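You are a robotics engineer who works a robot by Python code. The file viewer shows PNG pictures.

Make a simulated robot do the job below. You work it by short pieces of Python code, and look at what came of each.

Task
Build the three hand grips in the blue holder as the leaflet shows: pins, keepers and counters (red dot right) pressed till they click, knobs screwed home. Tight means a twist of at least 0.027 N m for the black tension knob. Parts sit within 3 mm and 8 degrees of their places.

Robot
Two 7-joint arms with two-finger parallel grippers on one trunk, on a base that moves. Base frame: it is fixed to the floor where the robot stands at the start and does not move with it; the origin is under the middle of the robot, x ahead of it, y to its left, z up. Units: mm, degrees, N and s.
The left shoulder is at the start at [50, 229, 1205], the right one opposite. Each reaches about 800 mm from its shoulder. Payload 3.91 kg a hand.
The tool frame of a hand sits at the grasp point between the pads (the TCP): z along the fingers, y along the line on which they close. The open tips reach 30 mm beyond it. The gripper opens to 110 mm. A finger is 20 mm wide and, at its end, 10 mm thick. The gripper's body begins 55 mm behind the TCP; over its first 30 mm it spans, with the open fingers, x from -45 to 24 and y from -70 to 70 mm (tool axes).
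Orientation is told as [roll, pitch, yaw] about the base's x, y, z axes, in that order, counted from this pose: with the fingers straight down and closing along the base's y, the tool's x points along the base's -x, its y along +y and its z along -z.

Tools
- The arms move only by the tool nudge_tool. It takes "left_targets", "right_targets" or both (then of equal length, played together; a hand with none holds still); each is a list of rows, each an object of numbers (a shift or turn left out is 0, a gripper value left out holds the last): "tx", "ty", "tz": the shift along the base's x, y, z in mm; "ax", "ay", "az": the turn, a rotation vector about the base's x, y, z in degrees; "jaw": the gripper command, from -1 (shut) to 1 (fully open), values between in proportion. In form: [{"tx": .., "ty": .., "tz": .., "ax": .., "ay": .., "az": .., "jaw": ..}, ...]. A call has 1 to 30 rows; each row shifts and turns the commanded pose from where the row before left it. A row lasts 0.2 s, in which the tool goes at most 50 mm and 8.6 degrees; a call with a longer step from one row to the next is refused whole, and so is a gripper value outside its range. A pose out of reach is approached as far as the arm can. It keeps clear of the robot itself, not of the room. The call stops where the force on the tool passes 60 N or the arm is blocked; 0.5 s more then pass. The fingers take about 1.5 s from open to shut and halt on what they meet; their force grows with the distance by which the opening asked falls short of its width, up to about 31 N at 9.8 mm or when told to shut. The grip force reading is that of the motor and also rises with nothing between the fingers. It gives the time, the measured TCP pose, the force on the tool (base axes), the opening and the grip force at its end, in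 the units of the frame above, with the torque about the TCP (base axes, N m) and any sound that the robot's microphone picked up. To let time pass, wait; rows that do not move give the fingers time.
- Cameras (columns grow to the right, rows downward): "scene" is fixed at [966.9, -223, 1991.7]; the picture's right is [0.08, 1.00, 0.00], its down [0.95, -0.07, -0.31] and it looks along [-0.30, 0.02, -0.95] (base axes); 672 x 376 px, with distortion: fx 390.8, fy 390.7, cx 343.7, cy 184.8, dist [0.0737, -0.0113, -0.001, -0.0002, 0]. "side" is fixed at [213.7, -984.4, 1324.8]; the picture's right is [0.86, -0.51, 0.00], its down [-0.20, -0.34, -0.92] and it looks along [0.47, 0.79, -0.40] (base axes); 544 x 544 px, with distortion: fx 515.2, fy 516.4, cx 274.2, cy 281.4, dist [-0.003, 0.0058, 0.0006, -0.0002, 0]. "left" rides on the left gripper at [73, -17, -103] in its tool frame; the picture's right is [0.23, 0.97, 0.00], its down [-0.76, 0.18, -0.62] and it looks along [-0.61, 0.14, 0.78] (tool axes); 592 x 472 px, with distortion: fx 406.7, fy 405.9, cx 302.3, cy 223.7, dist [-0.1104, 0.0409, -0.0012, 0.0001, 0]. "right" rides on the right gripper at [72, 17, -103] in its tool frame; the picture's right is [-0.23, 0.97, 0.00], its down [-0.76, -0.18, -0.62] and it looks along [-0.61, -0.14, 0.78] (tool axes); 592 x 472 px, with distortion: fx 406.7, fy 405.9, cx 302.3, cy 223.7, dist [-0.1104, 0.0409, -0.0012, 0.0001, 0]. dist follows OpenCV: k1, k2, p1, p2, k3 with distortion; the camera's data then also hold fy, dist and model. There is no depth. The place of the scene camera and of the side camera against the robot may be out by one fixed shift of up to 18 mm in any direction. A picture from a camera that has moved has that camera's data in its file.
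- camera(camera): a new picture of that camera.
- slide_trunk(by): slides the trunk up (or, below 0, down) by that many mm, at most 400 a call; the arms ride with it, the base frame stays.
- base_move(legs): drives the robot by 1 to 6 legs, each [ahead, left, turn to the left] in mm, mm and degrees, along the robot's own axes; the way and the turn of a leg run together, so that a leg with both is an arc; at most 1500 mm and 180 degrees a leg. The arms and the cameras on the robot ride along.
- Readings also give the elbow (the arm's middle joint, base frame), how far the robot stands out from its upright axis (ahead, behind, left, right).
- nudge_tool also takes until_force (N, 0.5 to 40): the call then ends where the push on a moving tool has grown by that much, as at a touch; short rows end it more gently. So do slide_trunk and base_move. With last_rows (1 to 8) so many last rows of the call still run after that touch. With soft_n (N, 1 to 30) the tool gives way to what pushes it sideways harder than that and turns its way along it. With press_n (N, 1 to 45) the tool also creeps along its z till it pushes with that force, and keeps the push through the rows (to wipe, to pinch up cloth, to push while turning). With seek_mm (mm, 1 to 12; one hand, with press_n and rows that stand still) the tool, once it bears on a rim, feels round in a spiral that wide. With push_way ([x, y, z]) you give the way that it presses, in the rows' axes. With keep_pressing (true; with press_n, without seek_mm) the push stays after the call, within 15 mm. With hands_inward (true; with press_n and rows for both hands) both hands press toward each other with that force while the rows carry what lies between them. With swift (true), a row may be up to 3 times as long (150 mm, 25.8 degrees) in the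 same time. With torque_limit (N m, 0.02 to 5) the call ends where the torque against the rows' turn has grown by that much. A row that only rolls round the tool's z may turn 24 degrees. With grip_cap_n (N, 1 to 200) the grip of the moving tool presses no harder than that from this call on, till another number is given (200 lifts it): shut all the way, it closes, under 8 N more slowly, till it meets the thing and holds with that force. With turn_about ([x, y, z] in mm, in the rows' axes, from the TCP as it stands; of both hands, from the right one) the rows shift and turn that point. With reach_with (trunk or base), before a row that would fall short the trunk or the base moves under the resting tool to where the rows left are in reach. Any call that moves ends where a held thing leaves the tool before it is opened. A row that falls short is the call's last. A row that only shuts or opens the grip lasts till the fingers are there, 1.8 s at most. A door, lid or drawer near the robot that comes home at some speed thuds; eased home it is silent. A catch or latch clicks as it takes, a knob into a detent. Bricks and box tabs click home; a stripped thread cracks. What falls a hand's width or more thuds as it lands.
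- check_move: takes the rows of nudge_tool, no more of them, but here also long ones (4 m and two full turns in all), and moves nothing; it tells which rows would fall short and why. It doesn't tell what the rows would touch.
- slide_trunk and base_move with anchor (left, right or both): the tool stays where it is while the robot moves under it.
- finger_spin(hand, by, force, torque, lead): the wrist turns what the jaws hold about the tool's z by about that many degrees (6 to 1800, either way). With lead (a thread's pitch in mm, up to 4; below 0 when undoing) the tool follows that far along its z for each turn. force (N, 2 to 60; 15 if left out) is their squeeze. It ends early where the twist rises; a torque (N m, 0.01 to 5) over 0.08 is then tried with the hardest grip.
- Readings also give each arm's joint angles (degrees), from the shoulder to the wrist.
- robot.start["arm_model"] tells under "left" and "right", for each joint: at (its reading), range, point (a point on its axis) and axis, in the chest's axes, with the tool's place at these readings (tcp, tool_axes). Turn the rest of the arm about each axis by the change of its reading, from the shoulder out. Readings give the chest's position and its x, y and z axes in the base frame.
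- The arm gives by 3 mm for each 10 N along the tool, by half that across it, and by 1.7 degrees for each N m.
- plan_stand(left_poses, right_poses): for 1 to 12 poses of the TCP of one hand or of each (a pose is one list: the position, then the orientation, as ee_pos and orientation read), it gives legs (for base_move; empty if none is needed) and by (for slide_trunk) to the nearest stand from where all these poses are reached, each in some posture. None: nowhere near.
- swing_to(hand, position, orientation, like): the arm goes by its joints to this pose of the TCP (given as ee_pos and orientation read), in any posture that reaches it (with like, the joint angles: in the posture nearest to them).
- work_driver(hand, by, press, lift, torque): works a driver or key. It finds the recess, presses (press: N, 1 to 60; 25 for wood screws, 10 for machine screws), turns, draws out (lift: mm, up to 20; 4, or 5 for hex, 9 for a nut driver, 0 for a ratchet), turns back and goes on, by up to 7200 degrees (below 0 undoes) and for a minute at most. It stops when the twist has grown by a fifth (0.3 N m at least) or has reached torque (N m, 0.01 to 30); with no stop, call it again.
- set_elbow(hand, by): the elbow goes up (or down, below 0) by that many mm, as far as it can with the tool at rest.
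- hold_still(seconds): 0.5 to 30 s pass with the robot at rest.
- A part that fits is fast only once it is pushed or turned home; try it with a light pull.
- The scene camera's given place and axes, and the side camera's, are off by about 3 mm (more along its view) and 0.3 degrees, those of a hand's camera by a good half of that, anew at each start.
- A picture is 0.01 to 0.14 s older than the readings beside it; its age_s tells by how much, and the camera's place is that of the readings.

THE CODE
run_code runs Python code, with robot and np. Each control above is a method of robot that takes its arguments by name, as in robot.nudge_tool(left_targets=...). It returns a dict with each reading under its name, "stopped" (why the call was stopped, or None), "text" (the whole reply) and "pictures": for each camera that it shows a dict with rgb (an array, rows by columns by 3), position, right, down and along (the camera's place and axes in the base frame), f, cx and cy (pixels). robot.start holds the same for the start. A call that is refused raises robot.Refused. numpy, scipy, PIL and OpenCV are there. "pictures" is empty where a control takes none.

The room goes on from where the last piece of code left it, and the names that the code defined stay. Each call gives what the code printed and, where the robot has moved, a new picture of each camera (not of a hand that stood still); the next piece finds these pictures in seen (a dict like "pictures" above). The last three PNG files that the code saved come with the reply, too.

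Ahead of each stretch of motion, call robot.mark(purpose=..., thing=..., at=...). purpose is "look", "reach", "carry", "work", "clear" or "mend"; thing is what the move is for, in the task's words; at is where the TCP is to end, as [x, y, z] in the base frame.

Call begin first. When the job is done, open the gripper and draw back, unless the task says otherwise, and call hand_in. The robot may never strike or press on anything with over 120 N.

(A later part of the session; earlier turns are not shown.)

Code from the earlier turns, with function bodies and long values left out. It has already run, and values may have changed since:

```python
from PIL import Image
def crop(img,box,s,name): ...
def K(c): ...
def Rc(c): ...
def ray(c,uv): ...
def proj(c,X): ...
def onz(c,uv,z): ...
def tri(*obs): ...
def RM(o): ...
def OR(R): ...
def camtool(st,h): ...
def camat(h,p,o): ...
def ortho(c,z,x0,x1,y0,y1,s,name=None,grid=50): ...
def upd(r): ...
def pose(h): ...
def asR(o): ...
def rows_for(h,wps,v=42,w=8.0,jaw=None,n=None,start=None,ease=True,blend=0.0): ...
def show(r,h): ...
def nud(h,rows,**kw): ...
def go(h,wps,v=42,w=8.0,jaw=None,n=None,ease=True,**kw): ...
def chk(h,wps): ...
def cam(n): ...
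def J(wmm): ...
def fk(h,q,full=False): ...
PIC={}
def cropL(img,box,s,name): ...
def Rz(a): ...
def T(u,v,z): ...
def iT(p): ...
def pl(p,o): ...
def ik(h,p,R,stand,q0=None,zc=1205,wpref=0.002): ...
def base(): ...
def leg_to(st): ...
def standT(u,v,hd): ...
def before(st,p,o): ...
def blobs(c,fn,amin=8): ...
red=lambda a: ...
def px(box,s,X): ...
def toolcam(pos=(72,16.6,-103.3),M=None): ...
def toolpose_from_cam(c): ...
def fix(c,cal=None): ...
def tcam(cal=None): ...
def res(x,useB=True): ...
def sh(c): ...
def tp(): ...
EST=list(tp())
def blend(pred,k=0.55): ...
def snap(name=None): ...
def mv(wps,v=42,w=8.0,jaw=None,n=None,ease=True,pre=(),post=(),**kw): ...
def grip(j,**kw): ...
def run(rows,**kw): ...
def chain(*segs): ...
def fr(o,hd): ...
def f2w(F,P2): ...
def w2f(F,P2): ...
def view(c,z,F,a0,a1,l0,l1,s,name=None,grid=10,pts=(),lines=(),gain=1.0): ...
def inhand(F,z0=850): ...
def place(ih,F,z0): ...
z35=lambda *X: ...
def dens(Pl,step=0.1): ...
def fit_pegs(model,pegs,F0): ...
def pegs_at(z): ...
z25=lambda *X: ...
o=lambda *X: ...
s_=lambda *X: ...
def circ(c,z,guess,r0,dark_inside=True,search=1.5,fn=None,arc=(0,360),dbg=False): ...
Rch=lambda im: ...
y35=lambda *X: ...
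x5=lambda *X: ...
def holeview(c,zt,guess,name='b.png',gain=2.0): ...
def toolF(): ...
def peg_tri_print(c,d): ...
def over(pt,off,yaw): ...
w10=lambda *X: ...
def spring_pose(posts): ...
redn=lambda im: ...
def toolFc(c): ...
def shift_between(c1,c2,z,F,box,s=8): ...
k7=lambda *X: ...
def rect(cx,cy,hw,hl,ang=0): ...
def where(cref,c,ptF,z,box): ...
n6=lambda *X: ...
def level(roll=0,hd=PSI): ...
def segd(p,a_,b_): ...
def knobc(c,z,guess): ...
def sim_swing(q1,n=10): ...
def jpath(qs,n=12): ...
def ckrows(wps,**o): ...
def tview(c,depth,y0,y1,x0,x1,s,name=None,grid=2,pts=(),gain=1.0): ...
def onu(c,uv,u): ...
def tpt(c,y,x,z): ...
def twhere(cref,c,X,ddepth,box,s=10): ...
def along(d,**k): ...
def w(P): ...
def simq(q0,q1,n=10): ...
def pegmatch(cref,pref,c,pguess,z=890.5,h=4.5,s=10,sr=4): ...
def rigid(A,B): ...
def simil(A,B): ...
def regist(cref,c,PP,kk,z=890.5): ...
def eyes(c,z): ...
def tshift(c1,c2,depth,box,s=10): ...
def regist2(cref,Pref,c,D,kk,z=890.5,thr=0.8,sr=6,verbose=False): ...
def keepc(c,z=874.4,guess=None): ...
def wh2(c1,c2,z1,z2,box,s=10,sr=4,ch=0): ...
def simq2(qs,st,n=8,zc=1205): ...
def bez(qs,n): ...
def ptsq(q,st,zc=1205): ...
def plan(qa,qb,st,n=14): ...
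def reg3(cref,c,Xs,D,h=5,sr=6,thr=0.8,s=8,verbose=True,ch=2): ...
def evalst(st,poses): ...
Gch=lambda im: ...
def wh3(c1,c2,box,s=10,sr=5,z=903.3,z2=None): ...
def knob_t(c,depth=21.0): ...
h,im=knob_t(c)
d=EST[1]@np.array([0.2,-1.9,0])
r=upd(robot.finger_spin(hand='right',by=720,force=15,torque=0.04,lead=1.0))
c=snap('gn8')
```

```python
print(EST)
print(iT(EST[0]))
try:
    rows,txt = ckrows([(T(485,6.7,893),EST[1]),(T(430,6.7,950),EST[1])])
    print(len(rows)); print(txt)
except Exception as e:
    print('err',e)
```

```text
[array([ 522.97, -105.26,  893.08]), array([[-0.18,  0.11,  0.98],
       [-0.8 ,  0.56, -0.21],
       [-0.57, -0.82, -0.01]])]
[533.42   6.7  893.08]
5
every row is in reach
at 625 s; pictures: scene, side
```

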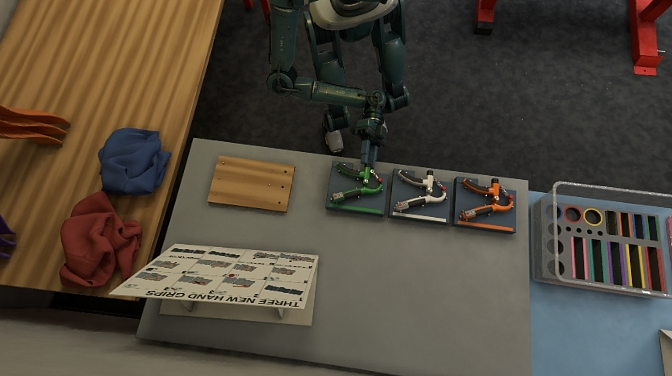

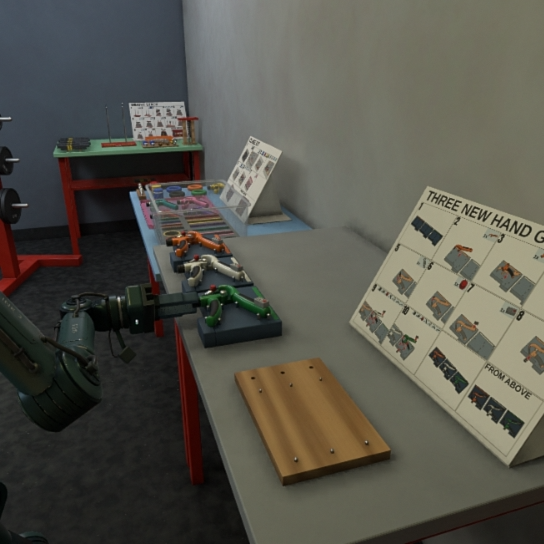

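```python
R0=EST[1].copy()
end=T(435,6.7,935)
rows=chain(([(T(488,6.7,893),R0)],dict(v=20,ease=False)),([(end,R0)],dict(v=28,jaw=J(70),ease=False)))
for q in rows: print({k:round(float(v),2) for k,v in q.items()})
print(robot.check_move(right_targets=rows)['text'])
```

```text
{'tx': -14.8, 'ty': 3.17, 'tz': -0.03, 'ax': 0.0, 'ay': 0.0, 'az': 0.0}
{'tx': -14.8, 'ty': 3.17, 'tz': -0.03, 'ax': 0.0, 'ay': 0.0, 'az': 0.0}
{'tx': -14.8, 'ty': 3.17, 'tz': -0.03, 'ax': 0.0, 'ay': 0.0, 'az': 0.0}
{'tx': -17.27, 'ty': 3.7, 'tz': 14.0, 'ax': 0.0, 'ay': 0.0, 'az': 0.0, 'jaw': 0.27}
{'tx': -17.27, 'ty': 3.7, 'tz': 14.0, 'ax': 0.0, 'ay': 0.0, 'az': 0.0, 'jaw': 0.27}
{'tx': -17.27, 'ty': 3.7, 'tz': 14.0, 'ax': 0.0, 'ay': 0.0, 'az': 0.0, 'jaw': 0.27}
every row is in reach
at 625 s; pictures: scene, side
```

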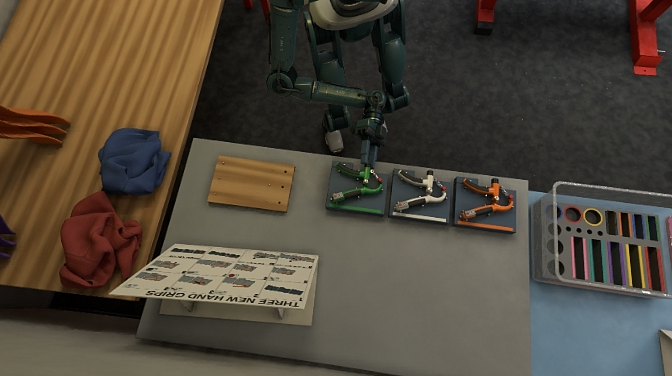

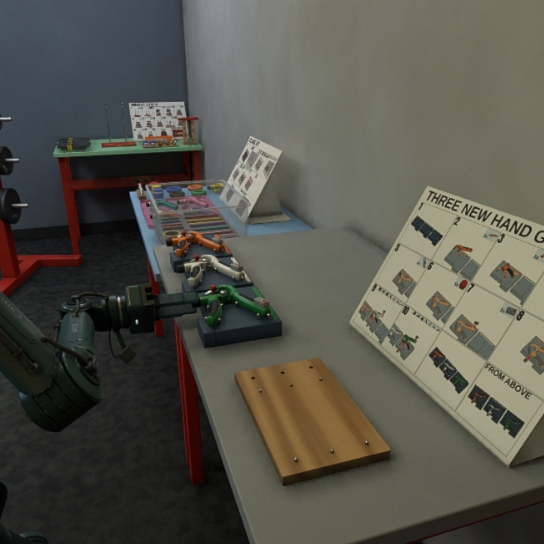

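```python
robot.mark(purpose='clear',thing='black tension knob of the green hand grip',at=[float(x) for x in end])
r=run(rows)
print(r['text'])
from PIL import Image
sc=cam('scene');sd=cam('side');rt=cam('right')
Image.fromarray(sc['rgb']).crop((315,145,530,245)).resize((1505,700),Image.LANCZOS).save('fin_scene.png')
Image.fromarray(sd['rgb']).crop((150,215,300,355)).resize((1050,980),Image.LANCZOS).save('fin_side.png')
```

```text
right t 626.4 pos [427.5, -84.3, 934.2] ori [-89.1, -35.0, 77.4] F [-0.1, -0.3, -0.8] M [-0.04, -0.03, -0.01] w 69.9 gf 0.0 stop None
    right joints allow a turn about the tool's z of: [140.0, -200.0] | stops so far: 1
    est [426.97 -84.59 934.22] [-89.21 -34.98  77.49] err [ 0.23  0.04 -0.78] q [15.5, 18.7, -68.7, 109.8, -69.2, -99.6, 27.5]
time_s: 626.4
left_ee_pos: [155.0, 356.2, 1149.9]
left_orientation: [0.1, -0.1, 16.2]
left_wrist_force: [0.3, -0.6, 0.3]
left_moment: [0.0, 0.0, 0.0]
left_grip_width: 110.2
left_grip_force: 0.1
left_joint angles: [141.2, 93.0, -108.8, 128.7, -70.3, 116.2, -139.1]
left_elbow: [-94.3, 451.1, 1202.8]
right_ee_pos: [427.5, -84.3, 934.2]
right_orientation: [-89.1, -35.0, 77.4]
right_wrist_force: [-0.1, -0.3, -0.8]
right_moment: [-0.04, -0.03, -0.01]
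right_grip_width: 69.9
right_grip_force: 0.0
right_joint angles: [15.5, 18.7, -68.7, 109.8, -69.2, -99.6, 27.5]
right_elbow: [219.4, -345.3, 915.9]
right joints allow a turn about the tool's z of: [140.0, -200.0]
trunk travel left (down, up): [-422.0, 81.0]
robot x, y, heading: [2.7, -85.7, 16.1]
stands out: [449.0, 295.0, 602.0, 372.0]
chest position: [3.5, -83.7, 1203.1]
chest axes: [[0.9604, 0.2787, -0.0001], [-0.2787, 0.9604, 0.0], [0.0001, 0.0, 1.0]]
stops so far: 1
at 626 s; pictures: scene, right, side, fin_scene.png, fin_side.png
```

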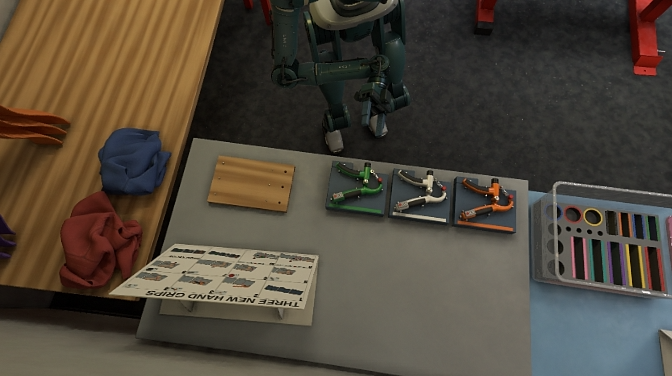

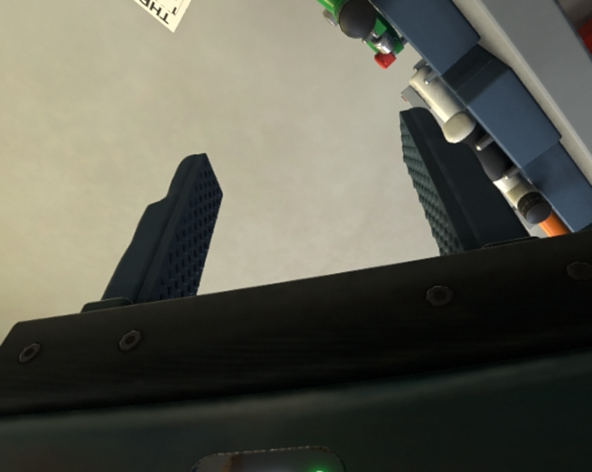

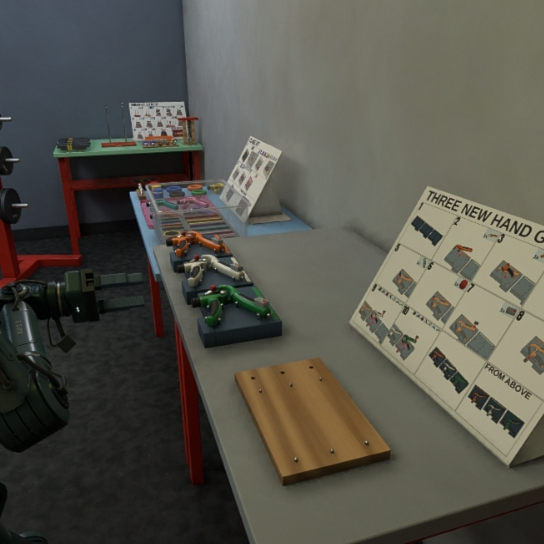

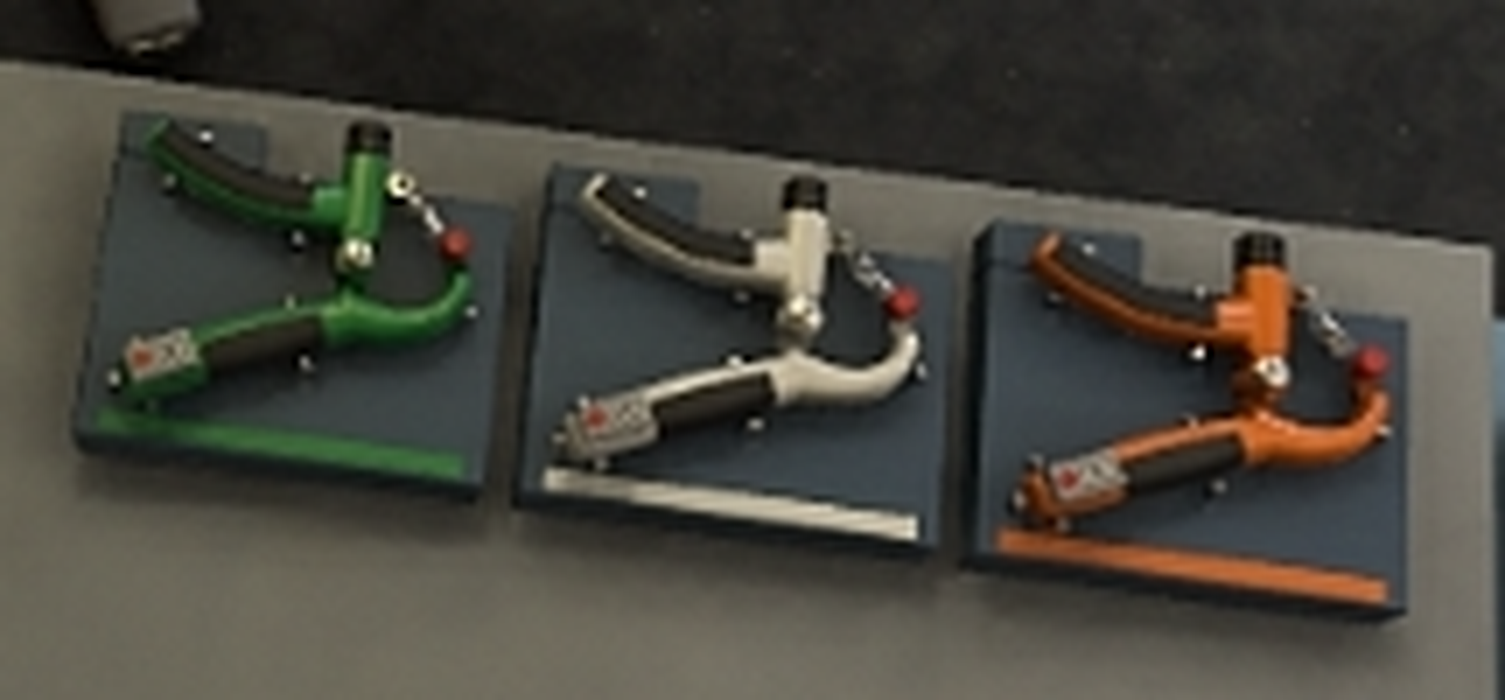

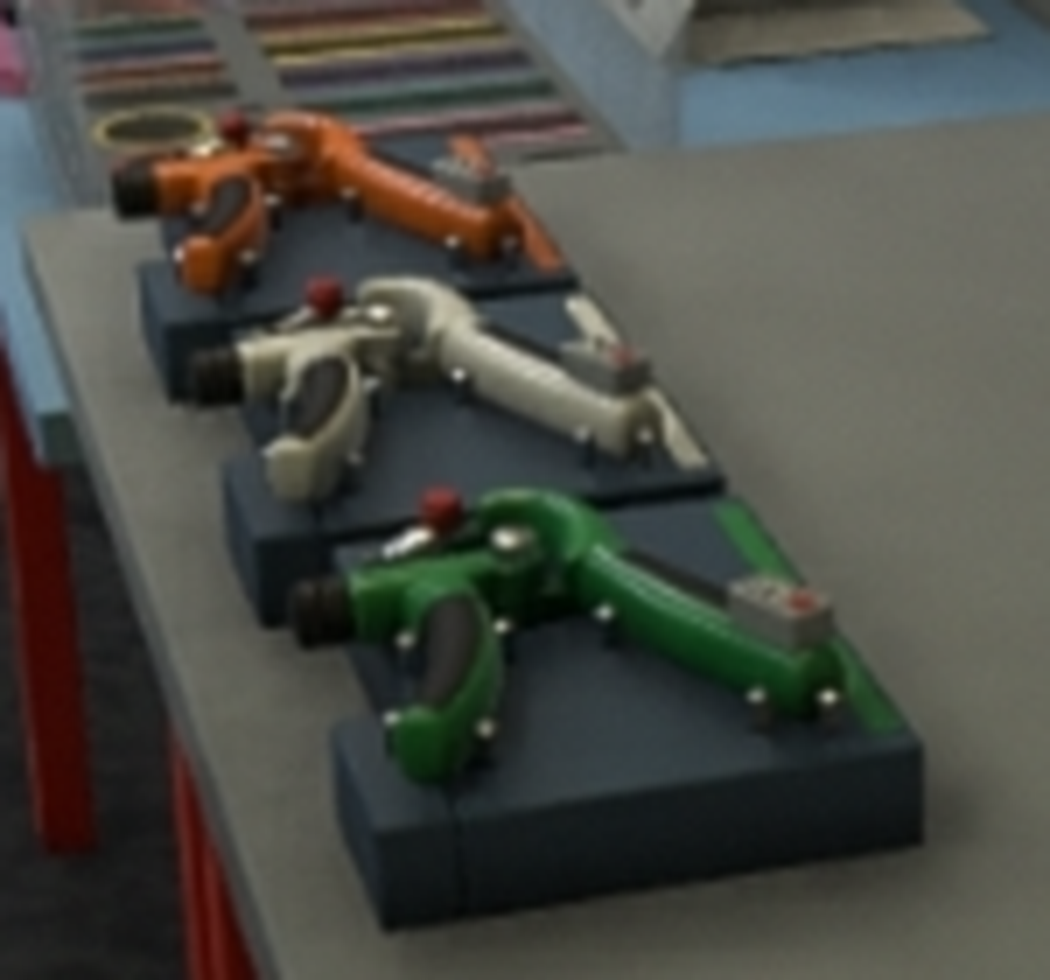

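Request:
hand_in()

```text
Handed in.
```

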